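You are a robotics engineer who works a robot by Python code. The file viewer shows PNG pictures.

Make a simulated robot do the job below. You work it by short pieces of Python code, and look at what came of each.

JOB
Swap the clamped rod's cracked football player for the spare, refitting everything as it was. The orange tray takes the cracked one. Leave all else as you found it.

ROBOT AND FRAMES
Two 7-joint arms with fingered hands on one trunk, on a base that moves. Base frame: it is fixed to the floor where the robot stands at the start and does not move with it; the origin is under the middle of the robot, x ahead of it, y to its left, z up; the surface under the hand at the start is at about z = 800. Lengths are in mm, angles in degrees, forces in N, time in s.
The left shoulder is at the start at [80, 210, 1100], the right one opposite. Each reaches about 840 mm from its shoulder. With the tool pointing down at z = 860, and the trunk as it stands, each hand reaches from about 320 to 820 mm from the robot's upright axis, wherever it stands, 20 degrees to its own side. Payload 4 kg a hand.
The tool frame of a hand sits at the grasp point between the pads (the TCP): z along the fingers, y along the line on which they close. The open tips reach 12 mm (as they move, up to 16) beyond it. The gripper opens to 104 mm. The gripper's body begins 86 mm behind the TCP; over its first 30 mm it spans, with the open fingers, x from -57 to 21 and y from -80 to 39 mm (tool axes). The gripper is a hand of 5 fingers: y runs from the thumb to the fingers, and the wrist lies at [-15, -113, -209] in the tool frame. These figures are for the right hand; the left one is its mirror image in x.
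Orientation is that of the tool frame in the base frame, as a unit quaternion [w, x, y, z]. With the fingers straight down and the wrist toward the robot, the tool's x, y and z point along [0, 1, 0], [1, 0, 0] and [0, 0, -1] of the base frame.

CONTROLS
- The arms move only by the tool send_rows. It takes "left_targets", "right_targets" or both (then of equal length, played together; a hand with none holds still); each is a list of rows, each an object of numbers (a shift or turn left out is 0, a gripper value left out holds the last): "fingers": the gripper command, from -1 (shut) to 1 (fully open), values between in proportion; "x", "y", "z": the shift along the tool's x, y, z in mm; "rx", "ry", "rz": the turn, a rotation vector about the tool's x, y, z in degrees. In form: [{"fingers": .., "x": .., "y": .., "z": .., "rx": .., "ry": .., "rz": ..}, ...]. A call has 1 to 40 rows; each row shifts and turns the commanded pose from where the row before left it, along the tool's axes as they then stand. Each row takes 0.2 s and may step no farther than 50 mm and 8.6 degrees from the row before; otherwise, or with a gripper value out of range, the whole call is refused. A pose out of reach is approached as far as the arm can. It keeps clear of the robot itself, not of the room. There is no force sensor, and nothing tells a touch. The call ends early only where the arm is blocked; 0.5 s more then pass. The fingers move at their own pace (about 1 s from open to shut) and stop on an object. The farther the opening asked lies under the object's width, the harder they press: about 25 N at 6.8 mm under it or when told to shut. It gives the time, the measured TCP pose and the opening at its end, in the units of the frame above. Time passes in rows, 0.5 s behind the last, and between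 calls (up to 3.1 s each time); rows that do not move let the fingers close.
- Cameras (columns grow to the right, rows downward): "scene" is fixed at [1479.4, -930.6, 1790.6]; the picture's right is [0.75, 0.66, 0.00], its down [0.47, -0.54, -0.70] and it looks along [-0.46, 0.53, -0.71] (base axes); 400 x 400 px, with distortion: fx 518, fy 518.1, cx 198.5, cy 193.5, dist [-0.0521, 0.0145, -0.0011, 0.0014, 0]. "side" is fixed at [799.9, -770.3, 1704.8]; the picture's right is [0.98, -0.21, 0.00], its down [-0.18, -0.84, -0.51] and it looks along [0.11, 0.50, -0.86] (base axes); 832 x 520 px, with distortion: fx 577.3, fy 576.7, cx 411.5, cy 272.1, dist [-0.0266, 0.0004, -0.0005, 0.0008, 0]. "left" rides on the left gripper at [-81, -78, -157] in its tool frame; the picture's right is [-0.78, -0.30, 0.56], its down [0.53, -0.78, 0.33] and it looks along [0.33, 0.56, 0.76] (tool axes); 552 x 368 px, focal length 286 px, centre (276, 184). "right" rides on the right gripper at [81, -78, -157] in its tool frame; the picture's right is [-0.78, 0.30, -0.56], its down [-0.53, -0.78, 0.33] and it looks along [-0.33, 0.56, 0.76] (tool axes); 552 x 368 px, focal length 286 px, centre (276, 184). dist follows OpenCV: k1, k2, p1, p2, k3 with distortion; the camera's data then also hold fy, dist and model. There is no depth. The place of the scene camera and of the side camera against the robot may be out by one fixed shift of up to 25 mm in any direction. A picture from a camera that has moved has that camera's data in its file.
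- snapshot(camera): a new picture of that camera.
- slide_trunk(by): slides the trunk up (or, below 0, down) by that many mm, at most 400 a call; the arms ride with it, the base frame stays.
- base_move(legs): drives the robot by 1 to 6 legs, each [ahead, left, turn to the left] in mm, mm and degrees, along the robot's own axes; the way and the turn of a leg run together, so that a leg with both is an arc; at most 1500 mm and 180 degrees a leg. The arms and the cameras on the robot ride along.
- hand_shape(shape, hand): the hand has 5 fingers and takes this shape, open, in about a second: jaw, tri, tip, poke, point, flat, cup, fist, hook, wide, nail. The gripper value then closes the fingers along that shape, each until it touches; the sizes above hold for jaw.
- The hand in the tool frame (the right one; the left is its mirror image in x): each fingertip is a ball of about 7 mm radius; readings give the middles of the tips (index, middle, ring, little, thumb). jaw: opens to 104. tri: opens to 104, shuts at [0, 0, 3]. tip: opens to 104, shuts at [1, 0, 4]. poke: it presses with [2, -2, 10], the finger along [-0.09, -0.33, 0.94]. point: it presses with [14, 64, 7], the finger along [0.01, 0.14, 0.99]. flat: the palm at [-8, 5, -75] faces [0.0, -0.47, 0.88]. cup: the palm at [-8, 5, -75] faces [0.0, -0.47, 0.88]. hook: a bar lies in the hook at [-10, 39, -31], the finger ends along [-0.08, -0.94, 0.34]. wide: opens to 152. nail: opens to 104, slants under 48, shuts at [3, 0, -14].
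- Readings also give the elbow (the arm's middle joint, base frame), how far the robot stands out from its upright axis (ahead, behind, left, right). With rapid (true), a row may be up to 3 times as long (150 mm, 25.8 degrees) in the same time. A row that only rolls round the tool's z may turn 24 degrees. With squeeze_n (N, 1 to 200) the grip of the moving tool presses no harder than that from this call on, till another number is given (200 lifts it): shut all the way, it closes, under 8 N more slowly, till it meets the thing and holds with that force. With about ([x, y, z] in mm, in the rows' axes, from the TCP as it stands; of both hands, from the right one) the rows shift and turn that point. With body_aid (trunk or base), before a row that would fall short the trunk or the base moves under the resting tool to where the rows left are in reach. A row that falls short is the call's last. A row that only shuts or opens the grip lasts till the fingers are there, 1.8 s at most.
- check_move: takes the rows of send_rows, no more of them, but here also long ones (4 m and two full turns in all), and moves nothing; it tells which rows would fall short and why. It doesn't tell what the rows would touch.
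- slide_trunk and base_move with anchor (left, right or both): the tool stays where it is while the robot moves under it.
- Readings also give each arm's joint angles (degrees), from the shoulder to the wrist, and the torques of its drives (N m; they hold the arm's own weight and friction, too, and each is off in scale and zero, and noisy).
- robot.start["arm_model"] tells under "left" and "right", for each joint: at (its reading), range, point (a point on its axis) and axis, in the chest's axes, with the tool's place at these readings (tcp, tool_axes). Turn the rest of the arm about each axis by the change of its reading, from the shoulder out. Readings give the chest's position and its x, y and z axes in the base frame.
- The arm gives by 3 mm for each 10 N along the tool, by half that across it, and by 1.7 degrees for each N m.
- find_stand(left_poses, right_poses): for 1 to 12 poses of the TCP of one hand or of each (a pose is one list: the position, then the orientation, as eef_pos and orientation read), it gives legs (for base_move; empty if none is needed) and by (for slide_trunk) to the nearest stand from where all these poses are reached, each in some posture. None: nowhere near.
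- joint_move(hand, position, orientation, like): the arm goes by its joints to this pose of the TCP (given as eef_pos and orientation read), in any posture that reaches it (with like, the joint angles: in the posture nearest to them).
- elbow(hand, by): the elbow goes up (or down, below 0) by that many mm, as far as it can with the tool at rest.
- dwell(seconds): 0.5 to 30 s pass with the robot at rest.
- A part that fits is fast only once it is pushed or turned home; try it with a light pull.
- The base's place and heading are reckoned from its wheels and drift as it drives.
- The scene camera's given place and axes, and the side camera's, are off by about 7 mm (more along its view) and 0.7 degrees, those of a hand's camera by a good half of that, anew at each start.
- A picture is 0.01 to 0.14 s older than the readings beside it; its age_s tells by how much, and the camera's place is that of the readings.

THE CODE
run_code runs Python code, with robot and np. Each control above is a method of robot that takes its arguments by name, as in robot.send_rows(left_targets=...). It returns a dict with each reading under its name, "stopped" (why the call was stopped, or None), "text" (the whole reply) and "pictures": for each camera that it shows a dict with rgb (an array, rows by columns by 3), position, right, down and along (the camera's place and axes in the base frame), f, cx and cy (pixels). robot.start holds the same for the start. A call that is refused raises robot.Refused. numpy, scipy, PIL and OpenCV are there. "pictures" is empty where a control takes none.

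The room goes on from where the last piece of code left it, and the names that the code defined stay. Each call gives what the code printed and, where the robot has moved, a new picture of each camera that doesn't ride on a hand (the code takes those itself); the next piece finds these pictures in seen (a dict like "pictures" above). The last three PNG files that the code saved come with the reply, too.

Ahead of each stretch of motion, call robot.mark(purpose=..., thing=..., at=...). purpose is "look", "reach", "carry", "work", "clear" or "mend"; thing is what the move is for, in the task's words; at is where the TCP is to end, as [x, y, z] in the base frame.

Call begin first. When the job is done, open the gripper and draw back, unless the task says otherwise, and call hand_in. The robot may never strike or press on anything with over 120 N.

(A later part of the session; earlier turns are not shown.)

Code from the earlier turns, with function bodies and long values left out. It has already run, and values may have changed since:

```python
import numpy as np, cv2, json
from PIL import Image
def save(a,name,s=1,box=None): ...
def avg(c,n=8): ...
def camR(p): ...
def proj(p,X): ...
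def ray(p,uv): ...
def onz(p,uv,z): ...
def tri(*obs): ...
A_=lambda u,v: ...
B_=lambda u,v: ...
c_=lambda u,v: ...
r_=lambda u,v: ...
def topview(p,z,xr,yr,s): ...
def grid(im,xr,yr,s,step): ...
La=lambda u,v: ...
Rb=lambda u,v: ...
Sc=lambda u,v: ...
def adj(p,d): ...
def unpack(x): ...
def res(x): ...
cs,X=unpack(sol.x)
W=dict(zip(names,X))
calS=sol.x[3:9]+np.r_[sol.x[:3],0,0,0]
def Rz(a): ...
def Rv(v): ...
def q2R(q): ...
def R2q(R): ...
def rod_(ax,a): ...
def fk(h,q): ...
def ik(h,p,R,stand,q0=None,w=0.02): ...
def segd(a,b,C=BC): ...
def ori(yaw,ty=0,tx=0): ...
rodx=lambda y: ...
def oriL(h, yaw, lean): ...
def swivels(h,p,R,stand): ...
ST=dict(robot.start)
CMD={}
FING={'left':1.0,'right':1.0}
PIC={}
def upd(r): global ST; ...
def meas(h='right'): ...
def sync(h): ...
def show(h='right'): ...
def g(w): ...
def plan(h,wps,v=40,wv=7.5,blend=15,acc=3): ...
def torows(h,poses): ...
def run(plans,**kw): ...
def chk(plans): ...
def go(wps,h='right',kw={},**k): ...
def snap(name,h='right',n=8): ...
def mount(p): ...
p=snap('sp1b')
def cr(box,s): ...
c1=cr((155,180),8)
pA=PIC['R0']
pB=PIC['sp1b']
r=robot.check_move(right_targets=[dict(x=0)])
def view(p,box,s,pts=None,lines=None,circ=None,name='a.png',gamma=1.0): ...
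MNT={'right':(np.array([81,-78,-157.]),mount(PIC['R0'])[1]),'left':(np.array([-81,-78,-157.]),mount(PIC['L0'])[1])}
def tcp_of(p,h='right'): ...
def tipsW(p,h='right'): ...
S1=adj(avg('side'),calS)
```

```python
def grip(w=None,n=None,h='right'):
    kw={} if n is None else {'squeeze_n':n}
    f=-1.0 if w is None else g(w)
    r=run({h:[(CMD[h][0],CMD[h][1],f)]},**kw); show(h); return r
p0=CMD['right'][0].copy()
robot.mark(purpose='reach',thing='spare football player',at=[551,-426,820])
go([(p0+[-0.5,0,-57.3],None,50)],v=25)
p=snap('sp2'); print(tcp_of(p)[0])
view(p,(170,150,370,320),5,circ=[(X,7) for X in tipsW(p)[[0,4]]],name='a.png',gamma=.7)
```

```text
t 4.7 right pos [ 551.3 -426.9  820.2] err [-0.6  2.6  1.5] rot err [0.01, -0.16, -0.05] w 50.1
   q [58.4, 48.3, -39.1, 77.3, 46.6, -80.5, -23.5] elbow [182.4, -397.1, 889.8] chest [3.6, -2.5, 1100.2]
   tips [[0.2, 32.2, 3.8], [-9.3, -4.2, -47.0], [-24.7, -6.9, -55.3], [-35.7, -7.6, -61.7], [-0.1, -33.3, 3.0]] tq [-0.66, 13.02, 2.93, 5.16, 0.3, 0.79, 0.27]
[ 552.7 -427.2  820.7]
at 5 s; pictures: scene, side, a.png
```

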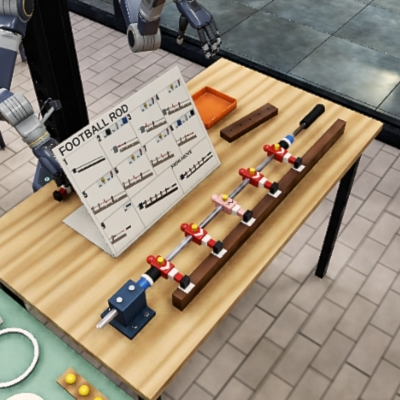

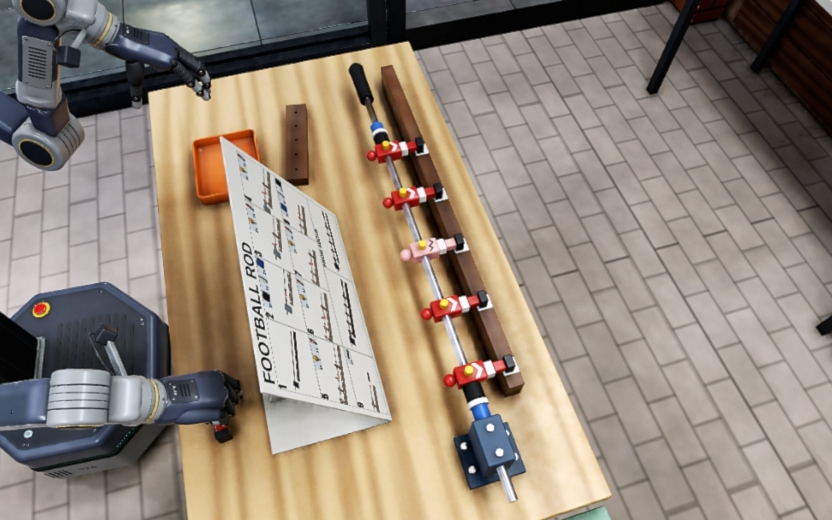

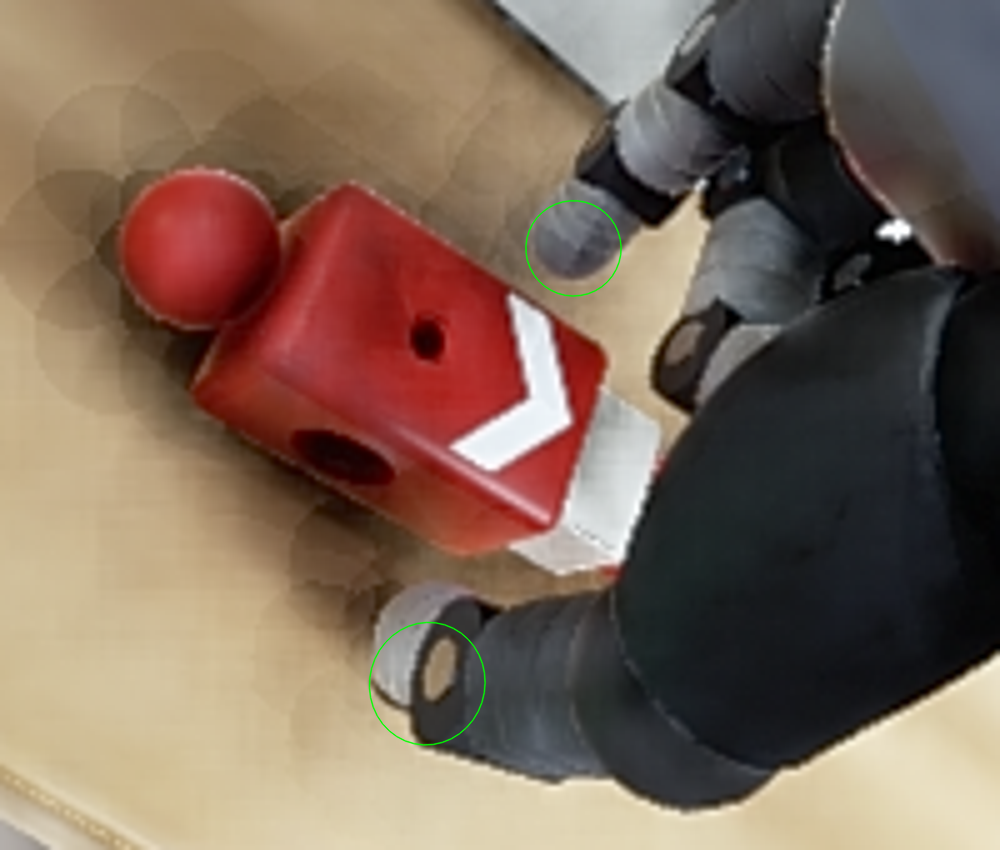

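```python
c2=cr((170,150),5); pC=PIC['sp2']
for nm,a,b in [('head',(216,332),(200,248)),('hole',(518,452),(426,340)),('c1',(634,382),(508,292)),('c3',(714,556),(572,422)),('c4',(598,626),(492,472)),('c5',(542,596),(452,446))]:
    print(nm,tri((pB,c1(*a)),(pC,c2(*b))), onz(pC,c2(*b),814 if nm=='head' else 827))
grip(None,15)
p=snap('sp3'); print(tcp_of(p)[0])
view(p,(170,150,370,320),5,circ=[(X,7) for X in tipsW(p)[[0,4]]],name='a.png',gamma=.7)
```

```text
head (array([ 541.5, -378.1,  823.8]), [0.0, 0.0]) [ 546.6 -379.2  814. ]
hole (array([ 549. , -406.7,  828.9]), [0.5, 0.5]) [ 550.4 -406.8  827. ]
c1 (array([ 562.2, -412.3,  829.4]), [0.4, 0.4]) [ 564.  -412.8  827. ]
c3 (array([ 552.9, -428.5,  830.6]), [0.6, 0.6]) [ 555.5 -429.7  827. ]
c4 (array([ 539.9, -422.2,  830.7]), [0.6, 0.6]) [ 542.3 -423.2  827. ]
c5 (array([ 538.1, -415.4,  832.6]), [0.7, 0.7]) [ 541.5 -416.9  827. ]
t 6.6 right pos [ 551.3 -426.8  820.2] err [-0.6  2.7  1.5] rot err [0.01, -0.16, -0.05] w 26.2
   q [58.4, 48.3, -39.1, 77.4, 46.6, -80.6, -23.5] elbow [177.9, -395.9, 887.4] chest [3.6, -2.5, 1100.2]
   tips [[0.1, 20.0, 3.8], [-8.6, -2.0, -52.7], [-24.9, -7.8, -60.2], [-35.8, -7.3, -66.4], [-0.4, -18.7, 2.9]] tq [-0.42, 12.6, 2.99, 5.49, 0.37, 0.92, 0.2]
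[ 552.7 -427.   820.8]
at 7 s; pictures: scene, side, a.png
```

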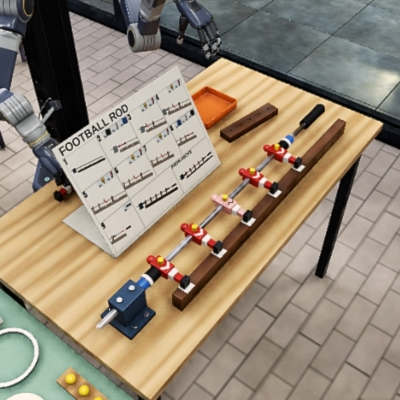

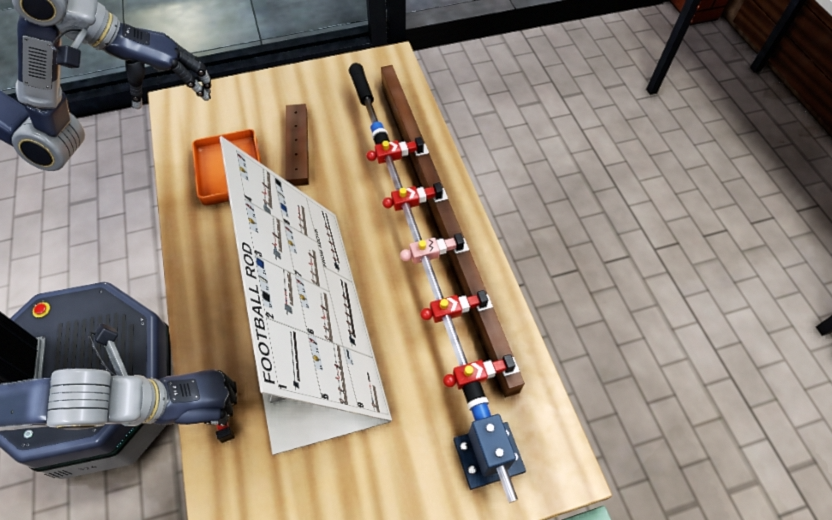

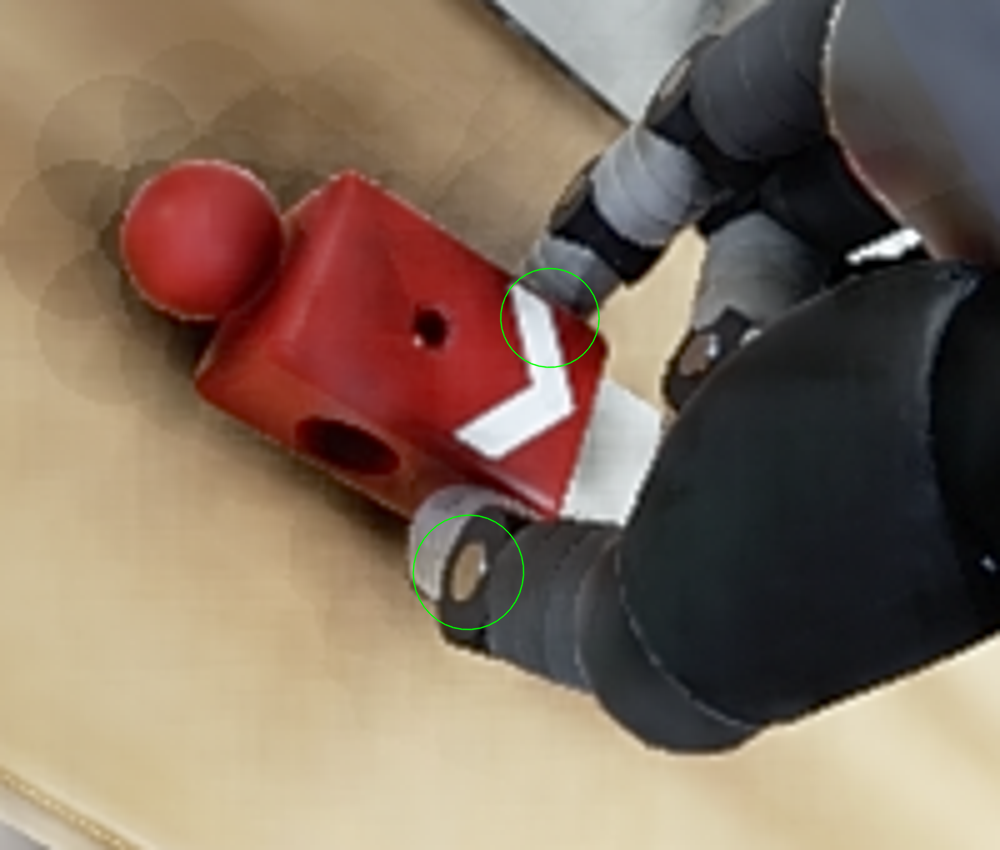

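```python
CMD['right'][0]=CMD['right'][0]+[0,2.5,1.6]
robot.mark(purpose='carry',thing='spare football player',at=[700,292,821])
p0=CMD['right'][0].copy()
go([(p0+[0,0,30],None),([515,-380,905],ori(25))],v=35)
p=snap('sp4'); print(tcp_of(p)[0])
view(p,(170,150,370,320),5,circ=[(X,7) for X in tipsW(p)[[0,4]]],name='a.png',gamma=.7)
for b in[(55,400),(80,450),(55,480)]:
  q,e,ps=ik('right',[700,292,821],ori(64),(b[0],b[1],0,1100),ST['right_joint angles']); print(b,e,q,ps[3],np.linalg.norm(ps[5]-ps[1]))
```

```text
t 8.1 right pos [ 515.8 -380.6  904.2] err [ 0.8 -0.6 -0.8] rot err [-0.04, 0.16, 0.07] w 26.1
   q [58.3, 54.7, -35.8, 87.0, 57.9, -96.8, -26.4] elbow [196.2, -416.9, 915.9] chest [3.6, -2.5, 1100.2]
   tips [[0.1, 20.0, 3.8], [-8.6, -1.5, -59.1], [-25.2, -4.0, -66.1], [-36.0, -6.1, -71.7], [-0.4, -18.7, 2.9]] tq [-0.72, 12.88, 3.07, 3.78, 0.48, 0.84, 0.27]
[ 514.5 -380.2  903.7]
(55, 400) 0.018063392035527568 [ 15.4  63.9 -39.5  46.1  64.5 -77.9 -51.7] [382.2 109.1 955.4] 536.339040500524
(80, 450) 0.01330129167930156 [ 24.   60.1 -40.3  54.6  65.3 -82.4 -53. ] [383.  126.7 938.7] 514.7774943212543
(55, 480) 0.020782129181088373 [ 22.4  64.8 -37.5  43.1  66.3 -82.1 -60.6] [372.6 159.1 959.3] 543.433548235696
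at 8 s; pictures: scene, side, a.png
```

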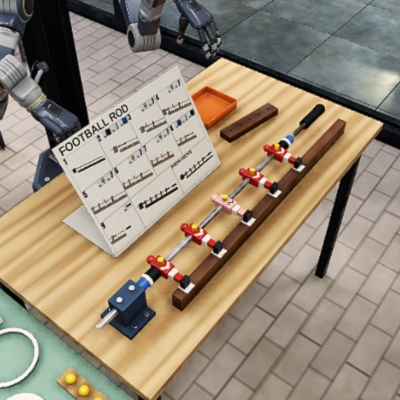

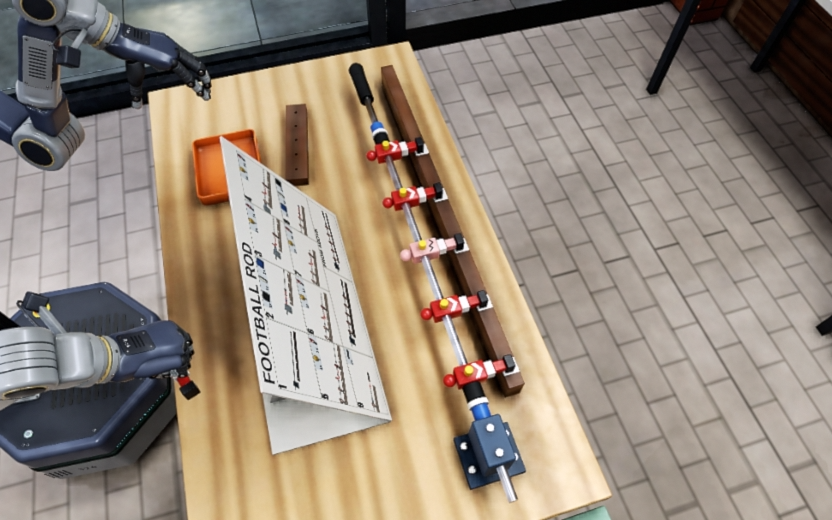

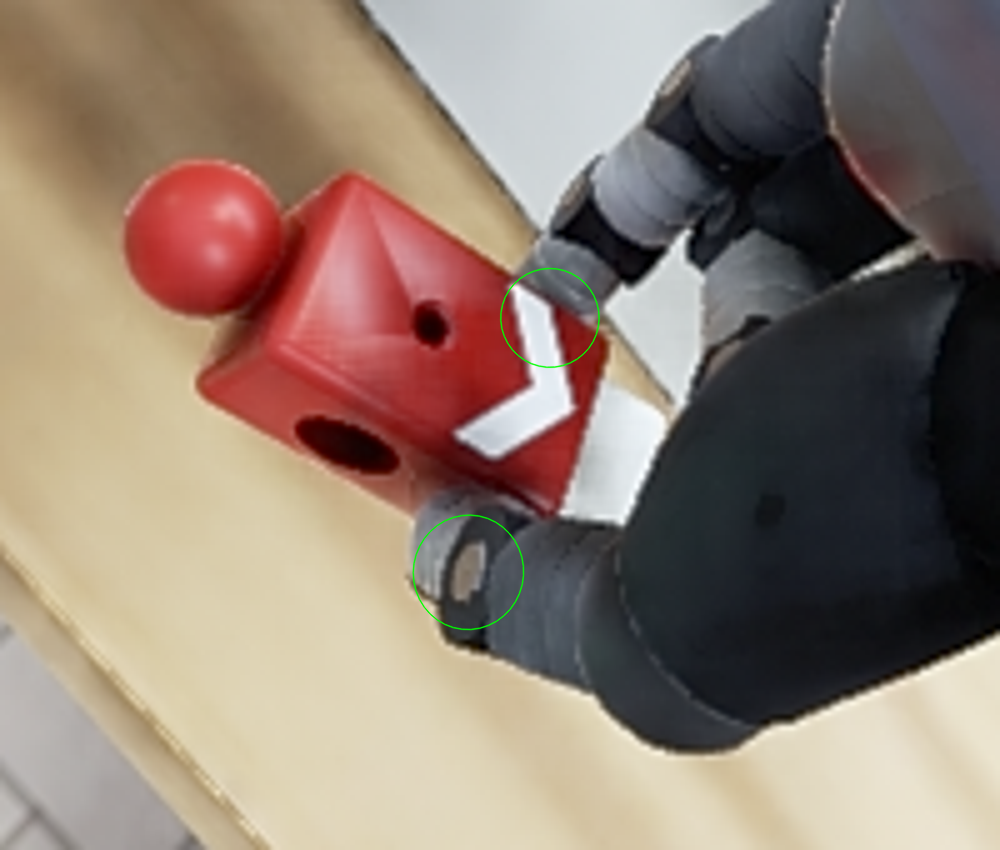

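```python
def base(legs,**kw):
    e={h:(meas(h)[1].T@(CMD[h][0]-meas(h)[0]),meas(h)[1].T@CMD[h][1]) for h in CMD}
    r=upd(robot.base_move(legs=legs,**kw))
    for h in CMD:
        p,R=meas(h); CMD[h]=[p+R@e[h][0],R@e[h][1]]
    print('t',r['t'],'base',r['robot x, y, heading'],'out',r['stands out'],'chest',r['chest position'],r['chest axes'])
    return r
base([[70,460,0]]); show()
p=snap('sp5'); pl_=snap('L1','left')
save(p['rgb'],'a.png',2); save(pl_['rgb'],'b.png',2)
```

```text
t 11.3 base [66.5, 452.0, -0.3] out [630.0, 270.0, 295.0, 489.0] chest [71.6, 450.2, 1100.2] [[1.0, -0.0032, -0.0028], [0.0032, 1.0, 0.0009], [0.0028, -0.001, 1.0]]
t 11.3 right pos [582.7  69.4 904.6] err [ 0.8 -0.6 -0.8] rot err [-0.03, 0.16, 0.07] w 26.5
   q [58.2, 54.8, -35.7, 86.8, 57.9, -96.7, -26.3] elbow [260.6, 32.5, 913.6] chest [71.6, 450.2, 1100.2]
   tips [[0.1, 20.0, 3.8], [-8.6, -1.5, -59.1], [-25.2, -4.0, -66.1], [-36.0, -6.1, -71.7], [-0.4, -18.7, 2.9]] tq [-0.06, 12.69, 3.11, 4.1, 0.38, 0.76, 0.18]
at 11 s; pictures: scene, side, a.png, b.png
```

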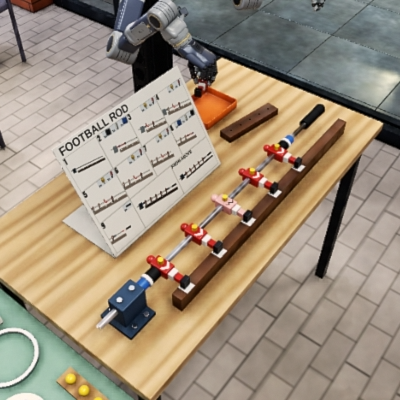

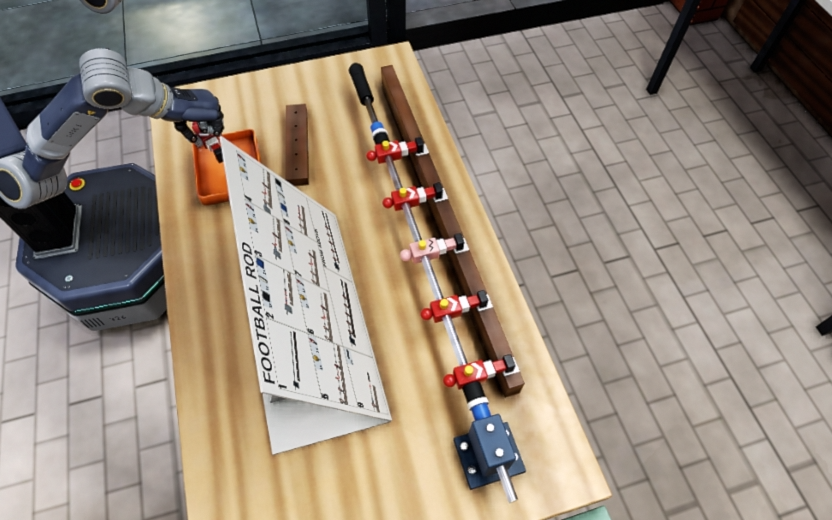

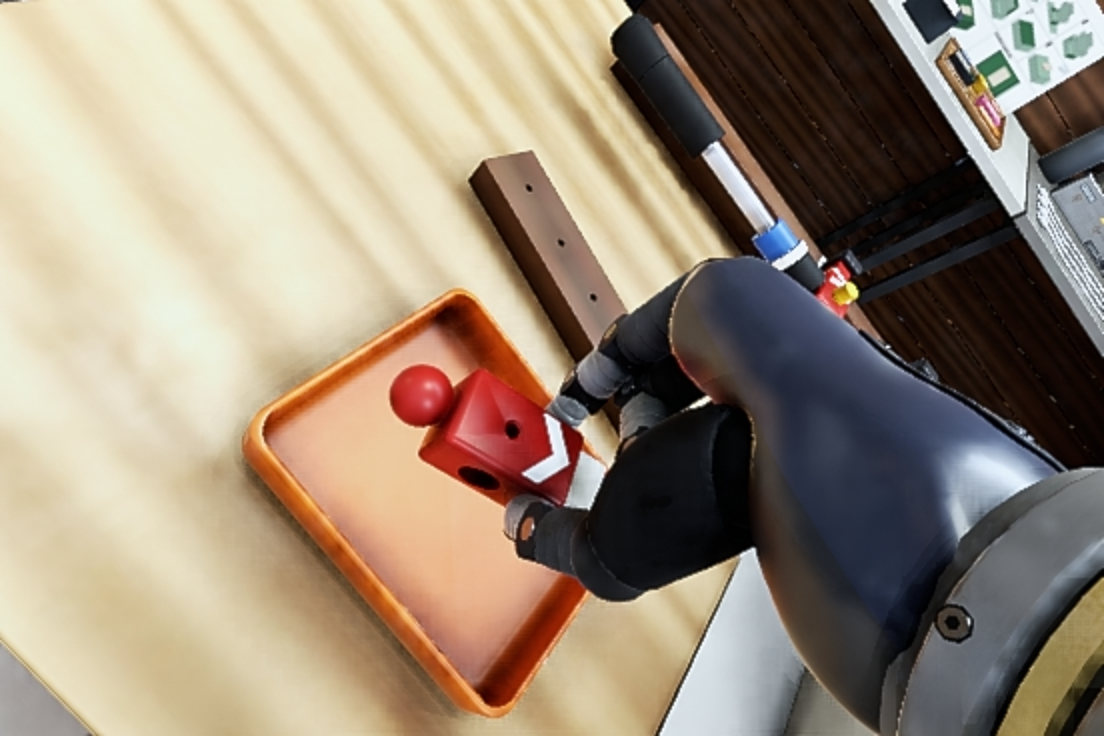

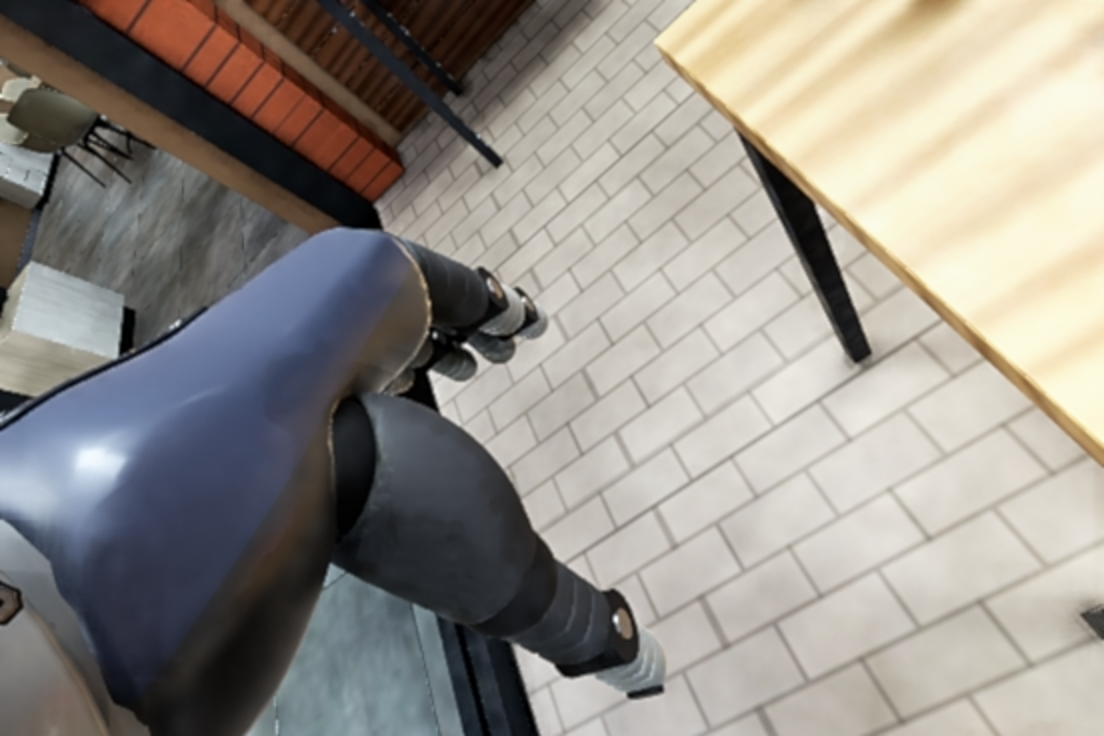

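```python
p=PIC['sp5'];q=PIC['L1']
print([onz(p,r_(*u),825) for u in[(529,188),(561,242),(593,297)]])
print('leg',onz(q,r_(862,360),0),onz(q,r_(1095,628),0),'corner',onz(q,r_(655,41),801),onz(q,r_(1104,455),801),'window',[onz(q,r_(*u),0) for u in[(378,210),(437,410),(513,650),(540,736)]])
tgt=np.array([697,288,820.5])
pl=plan('right',[([690,275,885],ori(64)),(tgt+[0,0,8],None)],v=40); chk({'right':pl})
```

```text
[array([744.8, 182.6, 825. ]), array([740.5, 144.8, 825. ]), array([735.7, 106.5, 825. ])]
leg [991.3 341.6   0. ] [480.2 316.6   0. ] corner [1056.5  382.2  801. ] [584.7 353.1 801. ] window [array([2552.9, 1426.9,    0. ]), array([1514.1, 1360.8,    0. ]), array([ 800.7, 1301.5,    0. ]), array([ 621.9, 1287.2,    0. ])]
check: every row is in reach
right fingertips at the last pose, as now bent (base frame): [[705.0, 305.0, 823.0], [704.0, 281.0, 886.0], [717.0, 273.0, 893.0], [727.0, 265.0, 898.0], [688.0, 270.0, 824.0]]
at 11 s; pictures: scene, side
```

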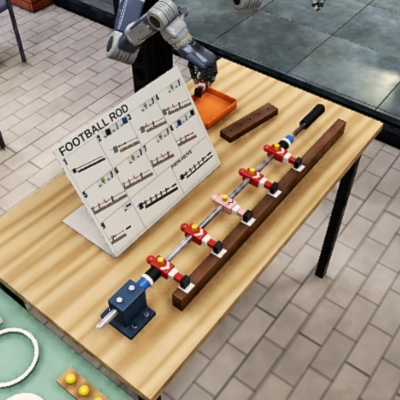

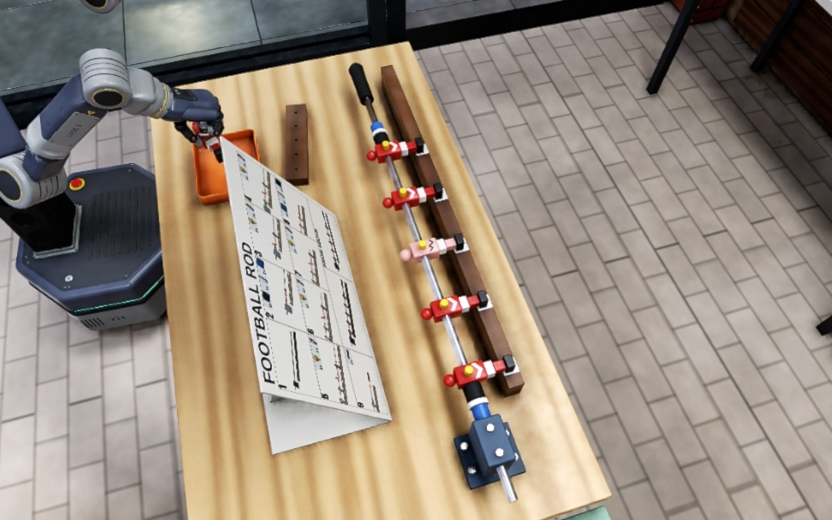

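```python
tgt=np.array([702,290,820.5])
robot.mark(purpose='carry',thing='spare football player',at=tgt.tolist())
pl=plan('right',[([696,280,880],ori(64)),(tgt+[0,0,10],None)],v=40)
pl+=[(tgt+[0,0,4],ori(64),-1.0),(tgt+[0,0,1],ori(64),-1.0),(tgt,ori(64),-1.0)]
run({'right':pl}); show()
p=snap('sp6'); print(tcp_of(p)[0])
view(p,(170,150,370,320),5,name='a.png',gamma=.7); save(p['rgb'],'b.png',2)
```

```text
t 14.2 right pos [702.  289.8 821.1] err [ 0.  -0.2  0.6] rot err [0.03, 0.11, -0.13] w 26.1
   q [23.0, 61.9, -40.8, 51.5, 66.3, -81.3, -54.1] elbow [377.1, 126.8, 943.4] chest [71.6, 449.6, 1101.9]
   tips [[0.1, 20.0, 3.8], [-8.6, -1.5, -59.1], [-25.2, -4.0, -66.1], [-36.0, -6.1, -71.7], [-0.4, -18.7, 2.9]] tq [-0.69, 14.68, 2.97, 4.68, 0.62, 0.54, 0.2]
[700.7 291.  821.6]
at 14 s; pictures: scene, side, a.png, b.png
```

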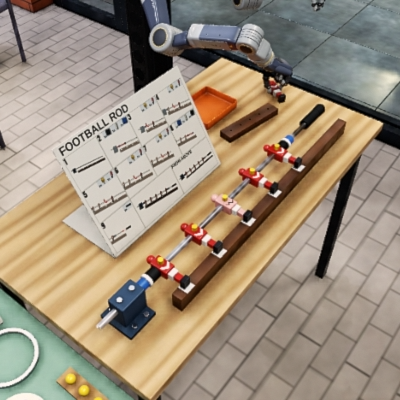

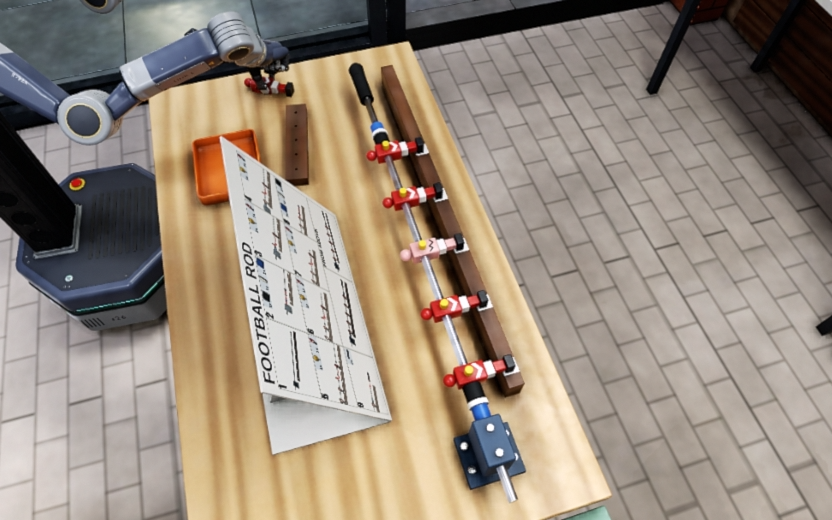

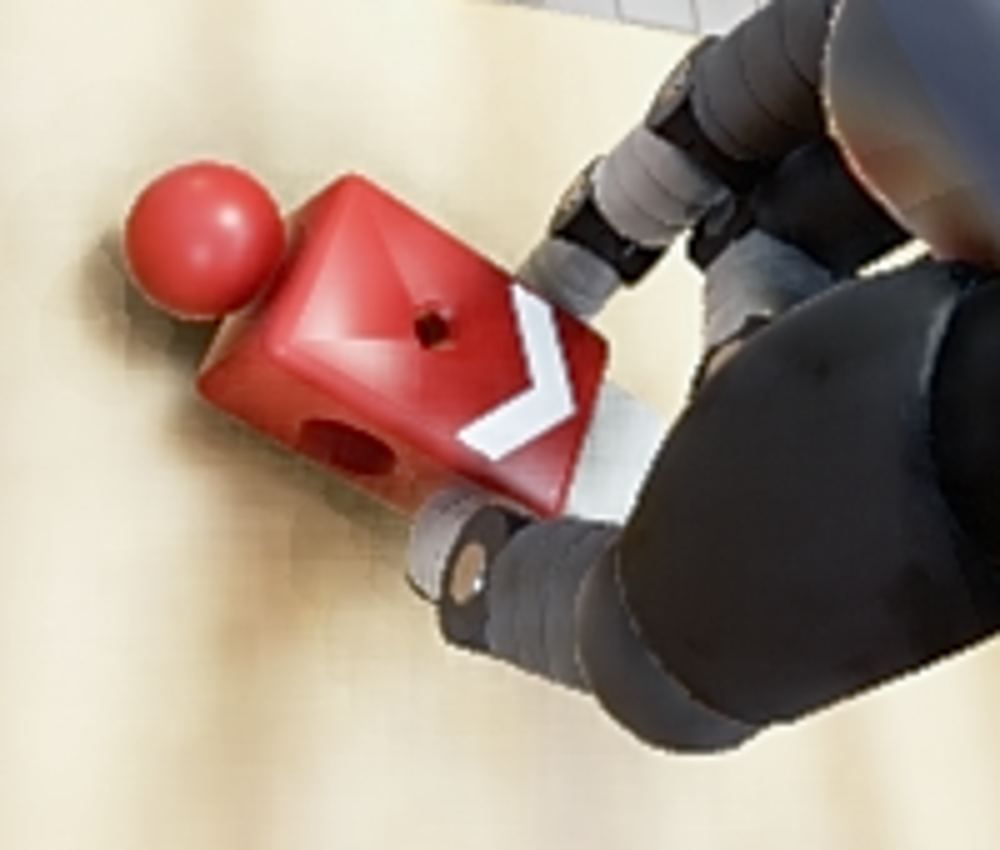

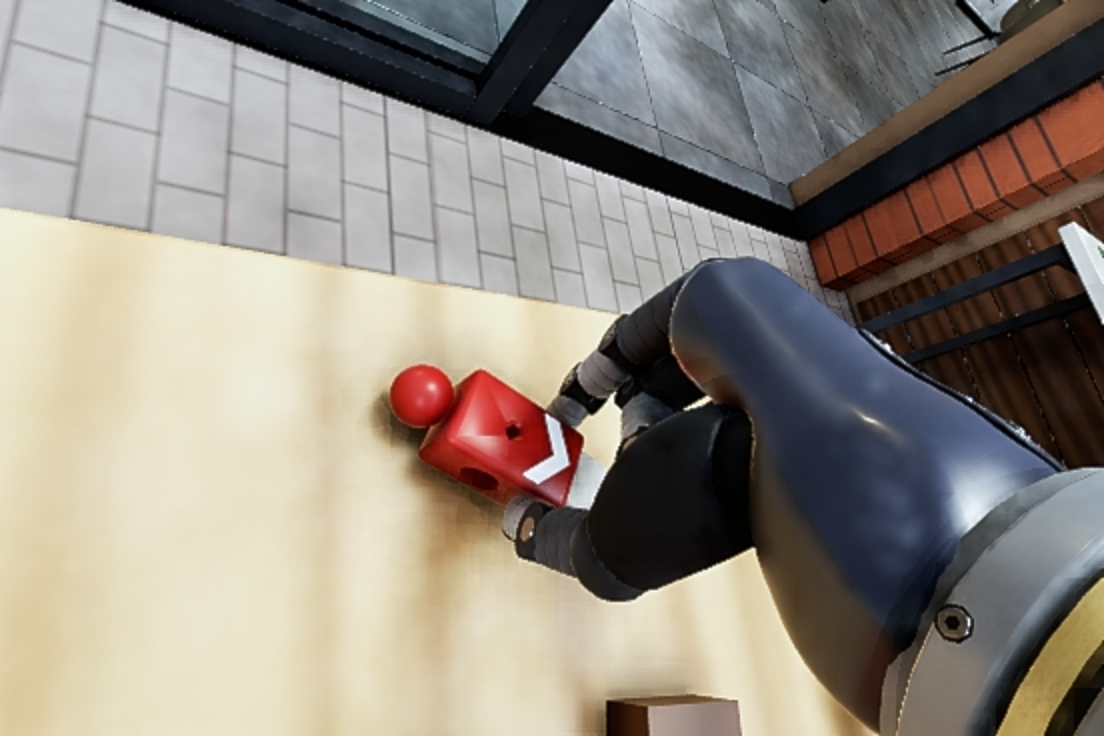

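```python
robot.mark(purpose='clear',thing='spare football player',at=[490,260,930])
p0,R_=CMD['right']
pl=[(p0,R_,g(36)),(p0,R_,g(48))]; FING['right']=g(48)
pl+=plan('right',[(p0+[0,0,60],None),([490,260,930],ori(0),70)],v=40)
run({'right':pl}); show()
p=snap('sp7'); save(p['rgb'],'a.png',2)
```

```text
t 18.5 right pos [488.8 259.7 929. ] err [-1.2 -0.3 -1. ] rot err [0.08, 0.08, 0.24] w 68.5
   q [46.1, 54.1, -53.7, 127.5, 39.5, -113.6, 40.7] elbow [297.8, 59.9, 915.5] chest [71.1, 451.3, 1101.0]
   tips [[0.2, 42.5, 3.1], [-8.9, -4.9, -47.1], [-25.1, -7.5, -54.8], [-35.8, -7.6, -61.0], [0.0, -43.3, 2.6]] tq [-0.93, 9.14, 2.87, 1.5, -0.58, 0.61, 0.3]
at 18 s; pictures: scene, side, a.png
```

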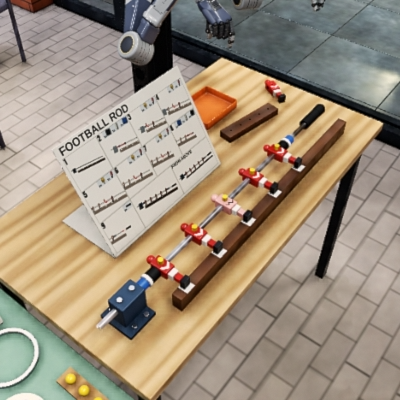

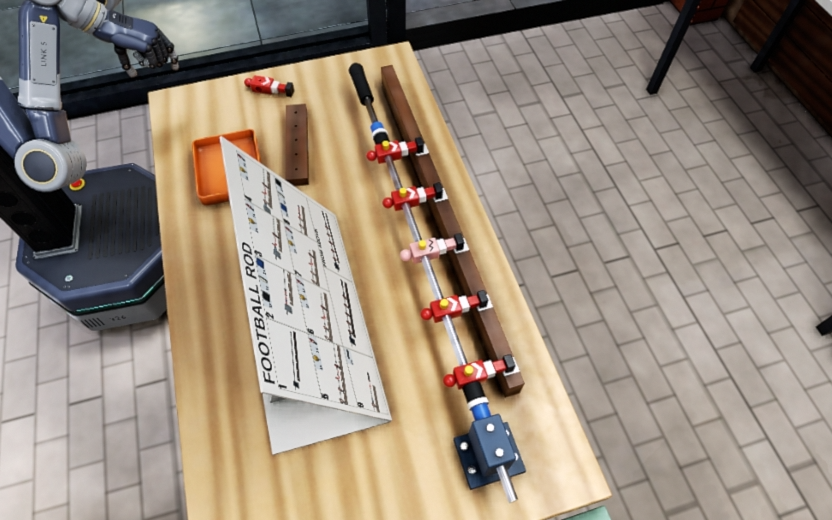

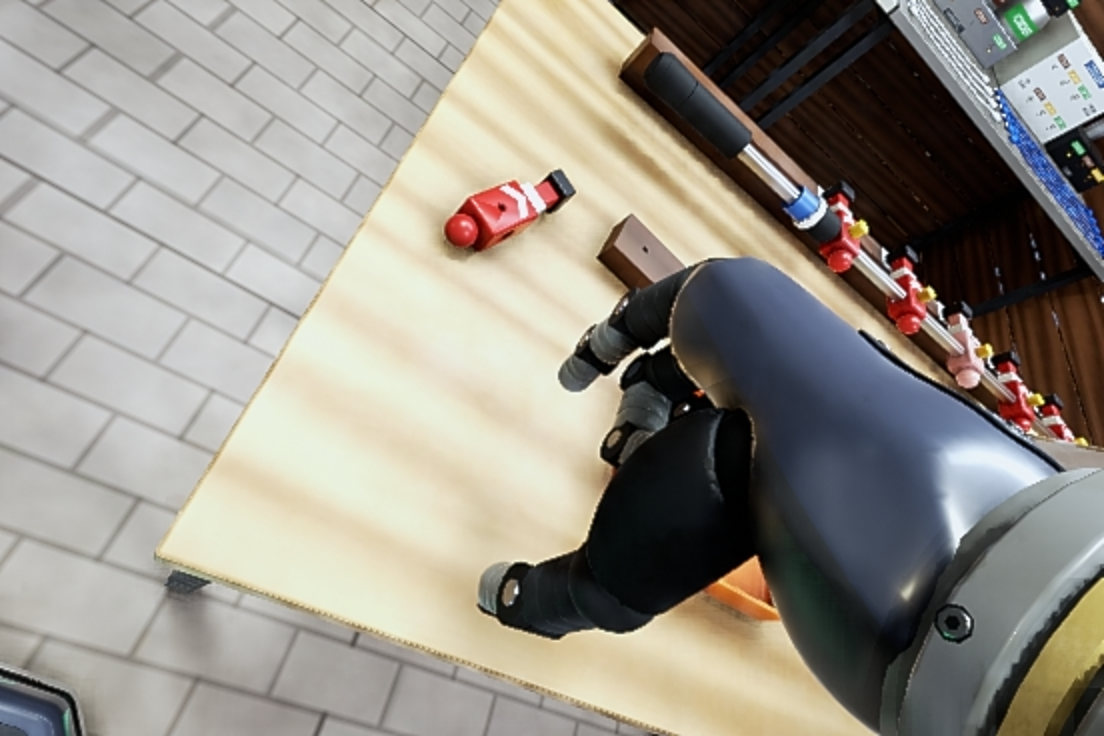

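```python
def trunk(by):
    e={h:(CMD[h][0]-meas(h)[0]) for h in CMD}
    r=upd(robot.slide_trunk(by=by))
    for h in CMD: CMD[h][0]=meas(h)[0]+e[h]
    print('t',r['t'],'chest',r['chest position'],r['trunk travel left (down, up)'])
def leg_to(cur,tgt):
    th=(tgt[2]-cur[2]+180)%360-180; d=Rz(-cur[2]-th/2)[:2,:2]@(np.array(tgt[:2],float)-cur[:2]); k=np.sinc(np.radians(th)/2/np.pi)
    return [float(d[0]/k),float(d[1]/k),float(th)]
robot.mark(purpose='reach',thing='grip at the free end of the rod',at=[900,215,865])
trunk(150)
cur=np.array(ST['robot x, y, heading']); l=leg_to(cur,[200,715,-45]); print(cur,l)
base([l]); show()
p=snap('w1'); save(p['rgb'],'a.png',2)
```

```text
t 20.9 chest [70.6, 450.6, 1250.4] [-626.0, 214.0]
[ 66.5 452.   -0.3] [22.488218383356806, 301.7207516854255, -44.69999999999999]
t 23.5 base [198.9, 712.9, -45.6] out [630.0, 270.0, 294.0, 465.0] chest [201.6, 709.1, 1250.3] [[0.6998, -0.7143, -0.0026], [0.7143, 0.6998, 0.0021], [0.0003, -0.0034, 1.0]]
t 23.5 right pos [ 359.   276.2 1078.7] err [-1.1  0.6 -1. ] rot err [0.11, -0.0, 0.16] w 68.5
   q [46.0, 54.2, -53.5, 127.5, 39.6, -113.7, 40.7] elbow [82.3, 273.1, 1065.1] chest [201.6, 709.1, 1250.3]
   tips [[0.2, 42.5, 3.1], [-8.9, -4.9, -47.1], [-25.1, -7.5, -54.8], [-35.8, -7.6, -61.0], [0.0, -43.3, 2.6]] tq [-0.36, 8.7, 2.67, 1.55, -0.4, 0.72, 0.21]
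at 24 s; pictures: scene, side, a.png
```

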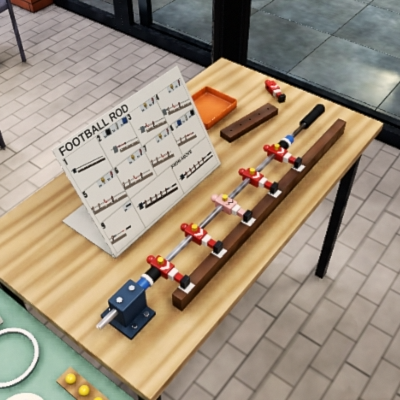

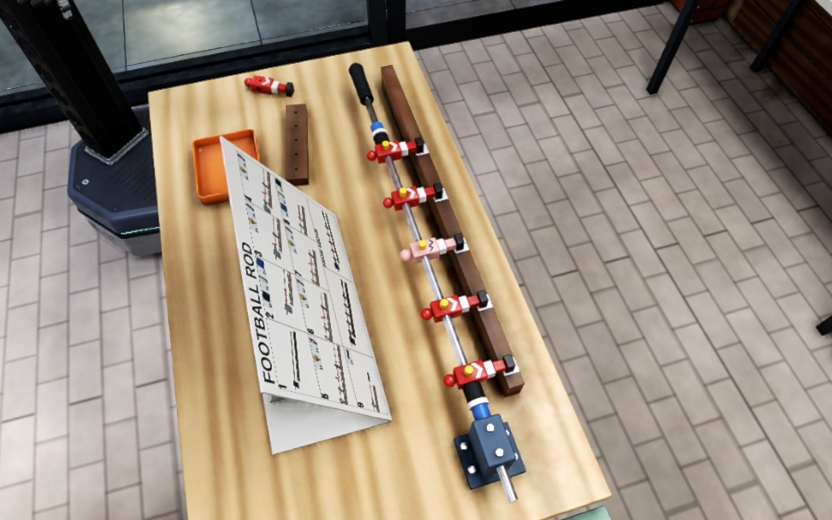

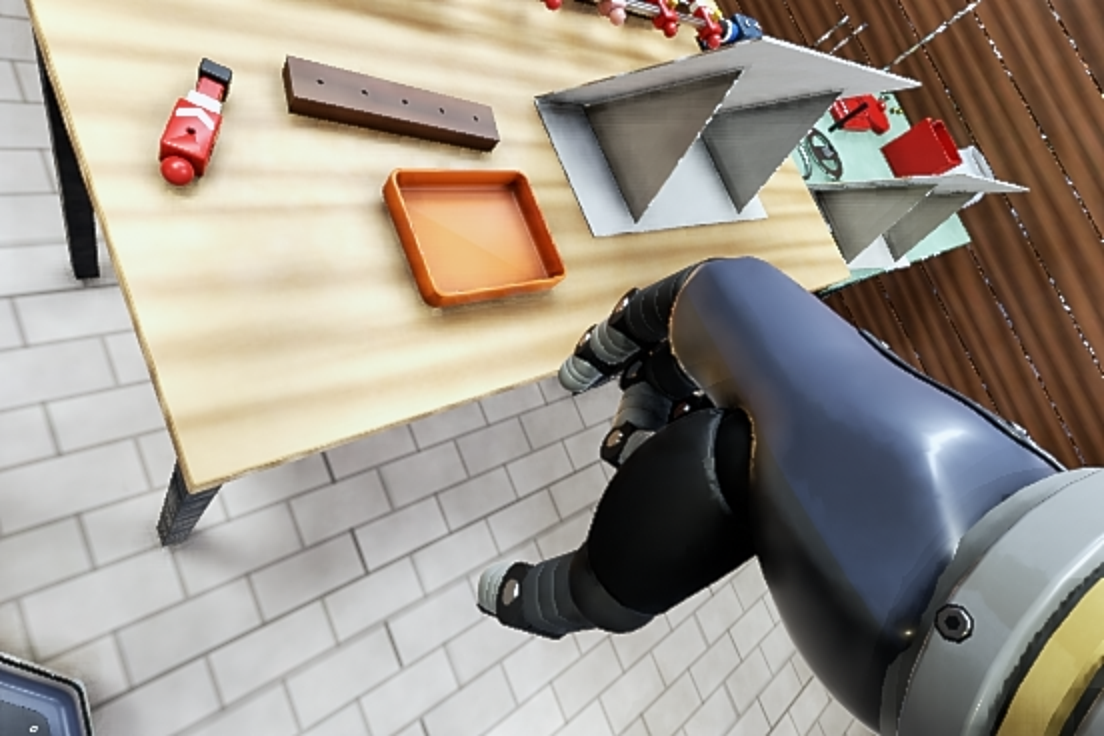

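```python
p=PIC['w1']; print([onz(p,r_(*u),825) for u in[(320,82),(363,92),(404,102),(442,111),(475,120)]])
cur=np.array(ST['robot x, y, heading']); way=[[490,822,-90],[950,842,-90],[1415,420,-170]]
legs=[];c=cur
for w in way:
    l=leg_to(c,w); legs.append(l)
    ds=[]
    for t in np.linspace(0,1,30):
        th=l[2]*t; xy=c[:2]+Rz(c[2]+th/2)[:2,:2]@(np.array(l[:2])*t*np.sinc(np.radians(th)/2/np.pi))
        ds.append([np.linalg.norm(xy-[480,310]),np.linalg.norm(xy-[997,342]),1243+0.072*xy[0]-xy[1]])
    print(np.round(l),np.min(ds,0)); c=np.array(w,float)
base(legs); show()
p=snap('w2'); save(p['rgb'],'a.png',2); q=snap('L2','left'); save(q['rgb'],'b.png',2)
```

```text
[array([741.6, 184.7, 825. ]), array([736.9, 147.3, 825. ]), array([731.6, 108.4, 825. ]), array([726.4,  69. , 825. ]), array([720.1,  32.4, 825. ])]
[  9. 319. -44.] [491.3 698.2 454.2]
[-20. 460.   0.] [512.1 502.2 456.3]
[ 26. 681. -80.] [709.9 425.2 469.4]
t 31.9 base [1426.7, 406.0, -171.8] out [630.0, 270.0, 294.0, 465.0] chest [1422.4, 407.2, 1250.2] [[-0.9896, -0.1436, -0.0026], [0.1436, -0.9896, 0.0017], [-0.0028, 0.0013, 1.0]]
t 31.9 right pos [ 980.1  535.3 1079.1] err [ 1.1  0.5 -1. ] rot err [-0.07, -0.09, 0.16] w 68.5
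   q [46.0, 54.2, -53.5, 127.5, 39.6, -113.7, 40.7] elbow [1142.7, 759.3, 1066.2] chest [1422.4, 407.2, 1250.2]
   tips [[0.2, 42.5, 3.1], [-8.9, -4.9, -47.1], [-25.1, -7.5, -54.8], [-35.8, -7.6, -61.0], [0.0, -43.3, 2.6]] tq [-0.53, 8.7, 2.4, 1.25, -0.47, 0.75, 0.23]
at 32 s; pictures: scene, side, a.png, b.png
```

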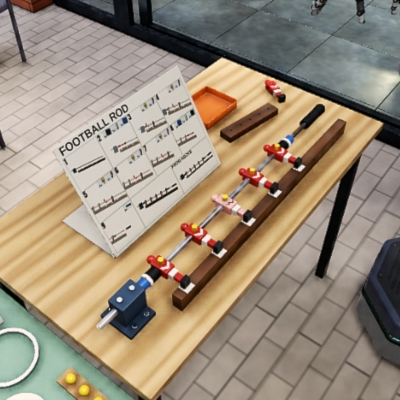

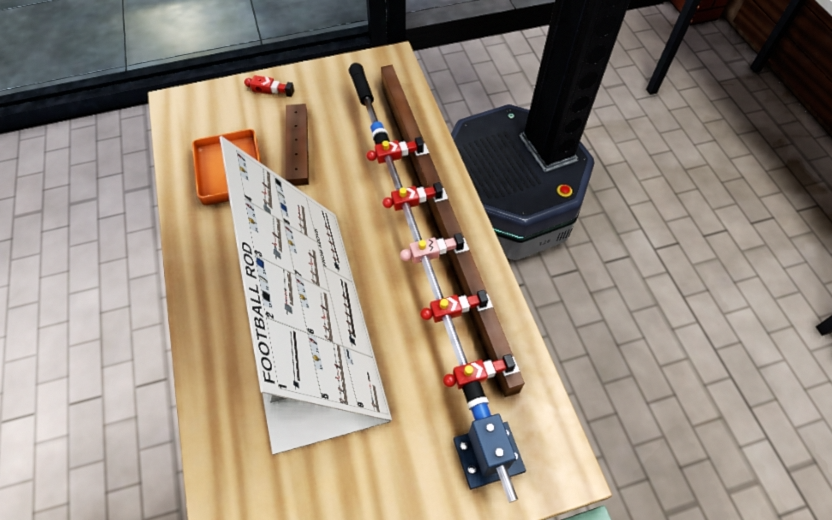

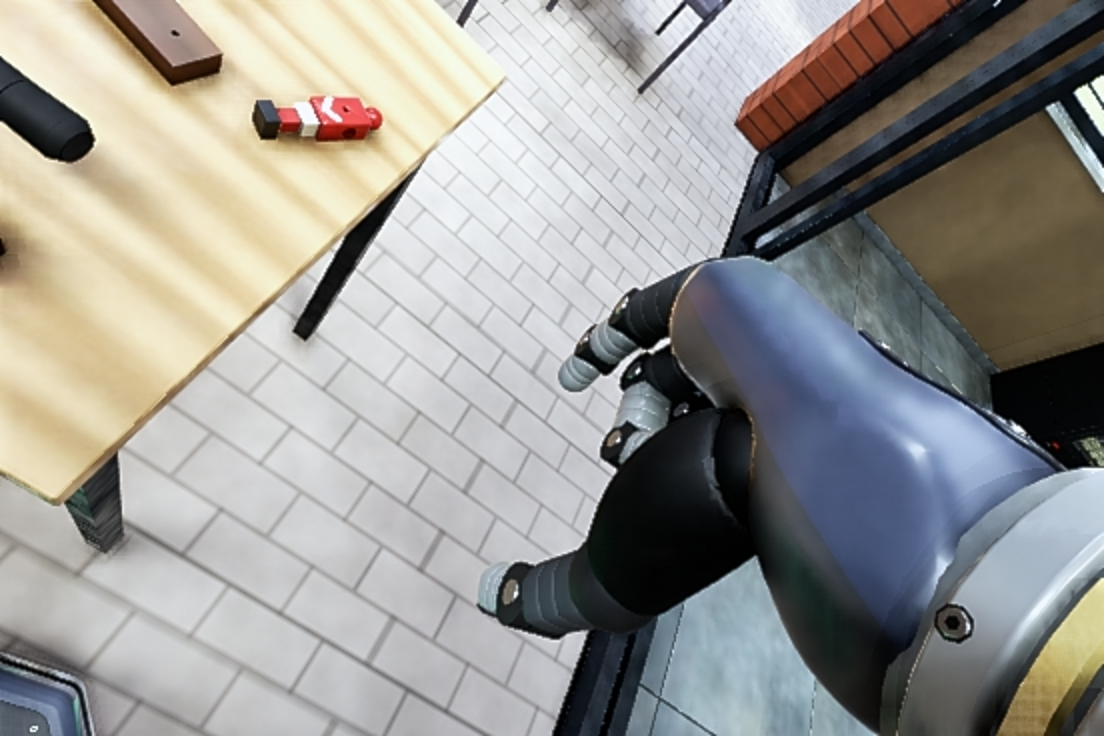

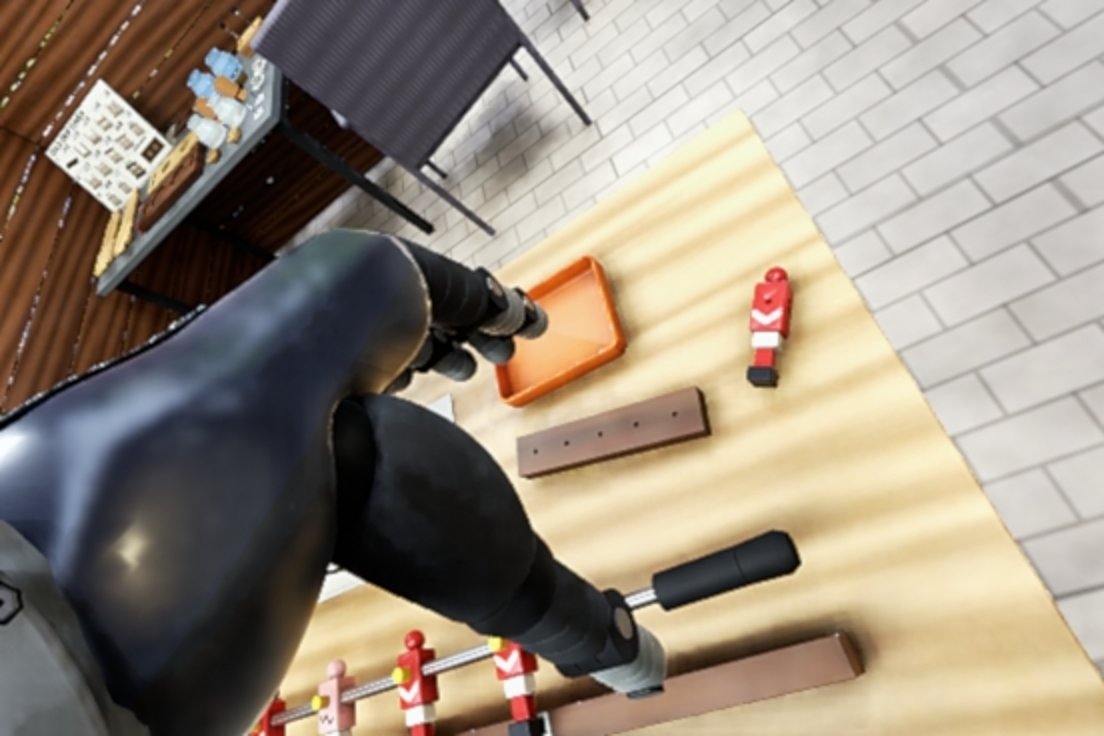

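```python
p=PIC['w2'];q=PIC['L2']
a=[onz(q,r_(*u),825) for u in[(535,452),(567,442),(601,433),(637,424),(675,414)]]
print(a); print([onz(q,r_(*u),887) for u in[(320,703),(401,675),(495,644)]],onz(q,r_(741,107),801))
print('R',onz(p,r_(175,33),825),onz(p,r_(506,76),801),onz(p,r_(60,500),801),'leg',onz(p,r_(105,545),0),onz(p,r_(302,335),0))
print(tri((p,r_(175,33)),(q,r_(675,414))),tri((p,r_(506,76)),(q,r_(741,107))))
print([W[k] for k in('h0','h4','pin3','pin5','tabNL','tabFL')])
```

```text
[array([715.9,  38.5, 825. ]), array([720.7,  79.7, 825. ]), array([727. , 120.2, 825. ]), array([733.8, 160.2, 825. ]), array([740.1, 199.6, 825. ])]
[array([ 905.2, -234.5,  887. ]), array([ 900.7, -114.7,  887. ]), array([897.5,   2.2, 887. ])] [418.5 376.2 801. ]
R [746.3 199.9 825. ] [441.8 370.6 801. ] [1039.5  392.9  801. ] leg [1004.3  353.7    0. ] [490.8 332.2   0. ]
(array([737.9, 195.6, 816.4]), [2.1, 2.1]) (array([411.2, 371.6, 786.3]), [7.6, 7.6])
[array([735.6,  27.1, 825.2]), array([753. , 187. , 824.9]), array([ 932. , -240.3,  887.2]), array([914.9,  -2.4, 887.6]), array([433.7, 347.7, 801.9]), array([1048.5,  386.7,  802. ])]
at 32 s; pictures: none, as the robot has not moved
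```

```python
cur=np.array(ST['robot x, y, heading']); w1=[1385,200,-169]; w2=[1305,98,-167]
base([leg_to(cur,w1),leg_to(np.array(w1,float),w2)]); show(); show('left')
p=snap('w3'); save(p['rgb'],'a.png',2); q=snap('L3','left'); save(q['rgb'],'b.png',2)
```

```text
t 34.9 base [1305.7, 92.2, -166.6] out [632.0, 270.0, 296.0, 463.0] chest [1301.4, 93.2, 1250.2] [[-0.9729, -0.2311, -0.0039], [0.2311, -0.9729, -0.0002], [-0.0038, -0.0011, 1.0]]
t 34.9 right pos [ 850.1  181.9 1078.8] err [ 1.1  0.6 -1. ] rot err [-0.06, -0.1, 0.16] w 68.6
   q [46.0, 54.2, -53.6, 127.4, 39.6, -113.6, 40.7] elbow [987.4, 418.4, 1065.1] chest [1301.4, 93.2, 1250.2]
   tips [[0.2, 42.5, 3.1], [-8.9, -4.9, -47.1], [-25.1, -7.5, -54.8], [-35.8, -7.6, -61.0], [0.0, -43.3, 2.6]] tq [0.09, 8.5, 2.64, 1.76, -0.38, 0.55, 0.26]
t 34.9 left pos [ 782.8 -105.1 1156.9] err [-0.3  0.5 -0.3] rot err [-0.0, -0.0, 0.0] w 103.5
   q [-25.7, 62.9, 9.5, 90.0, -21.6, -114.5, 2.9] elbow [1021.4, -69.3, 1099.7] chest [1301.4, 93.2, 1250.2]
   tips [[-5.9, 58.0, 3.3], [11.5, 59.8, 4.5], [28.0, 59.7, -0.4], [43.0, 56.7, -18.7], [0.0, -59.3, 1.8]] tq [-1.14, 14.83, -1.28, 3.77, -0.05, 0.86, 0.08]
at 35 s; pictures: scene, side, a.png, b.png
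```

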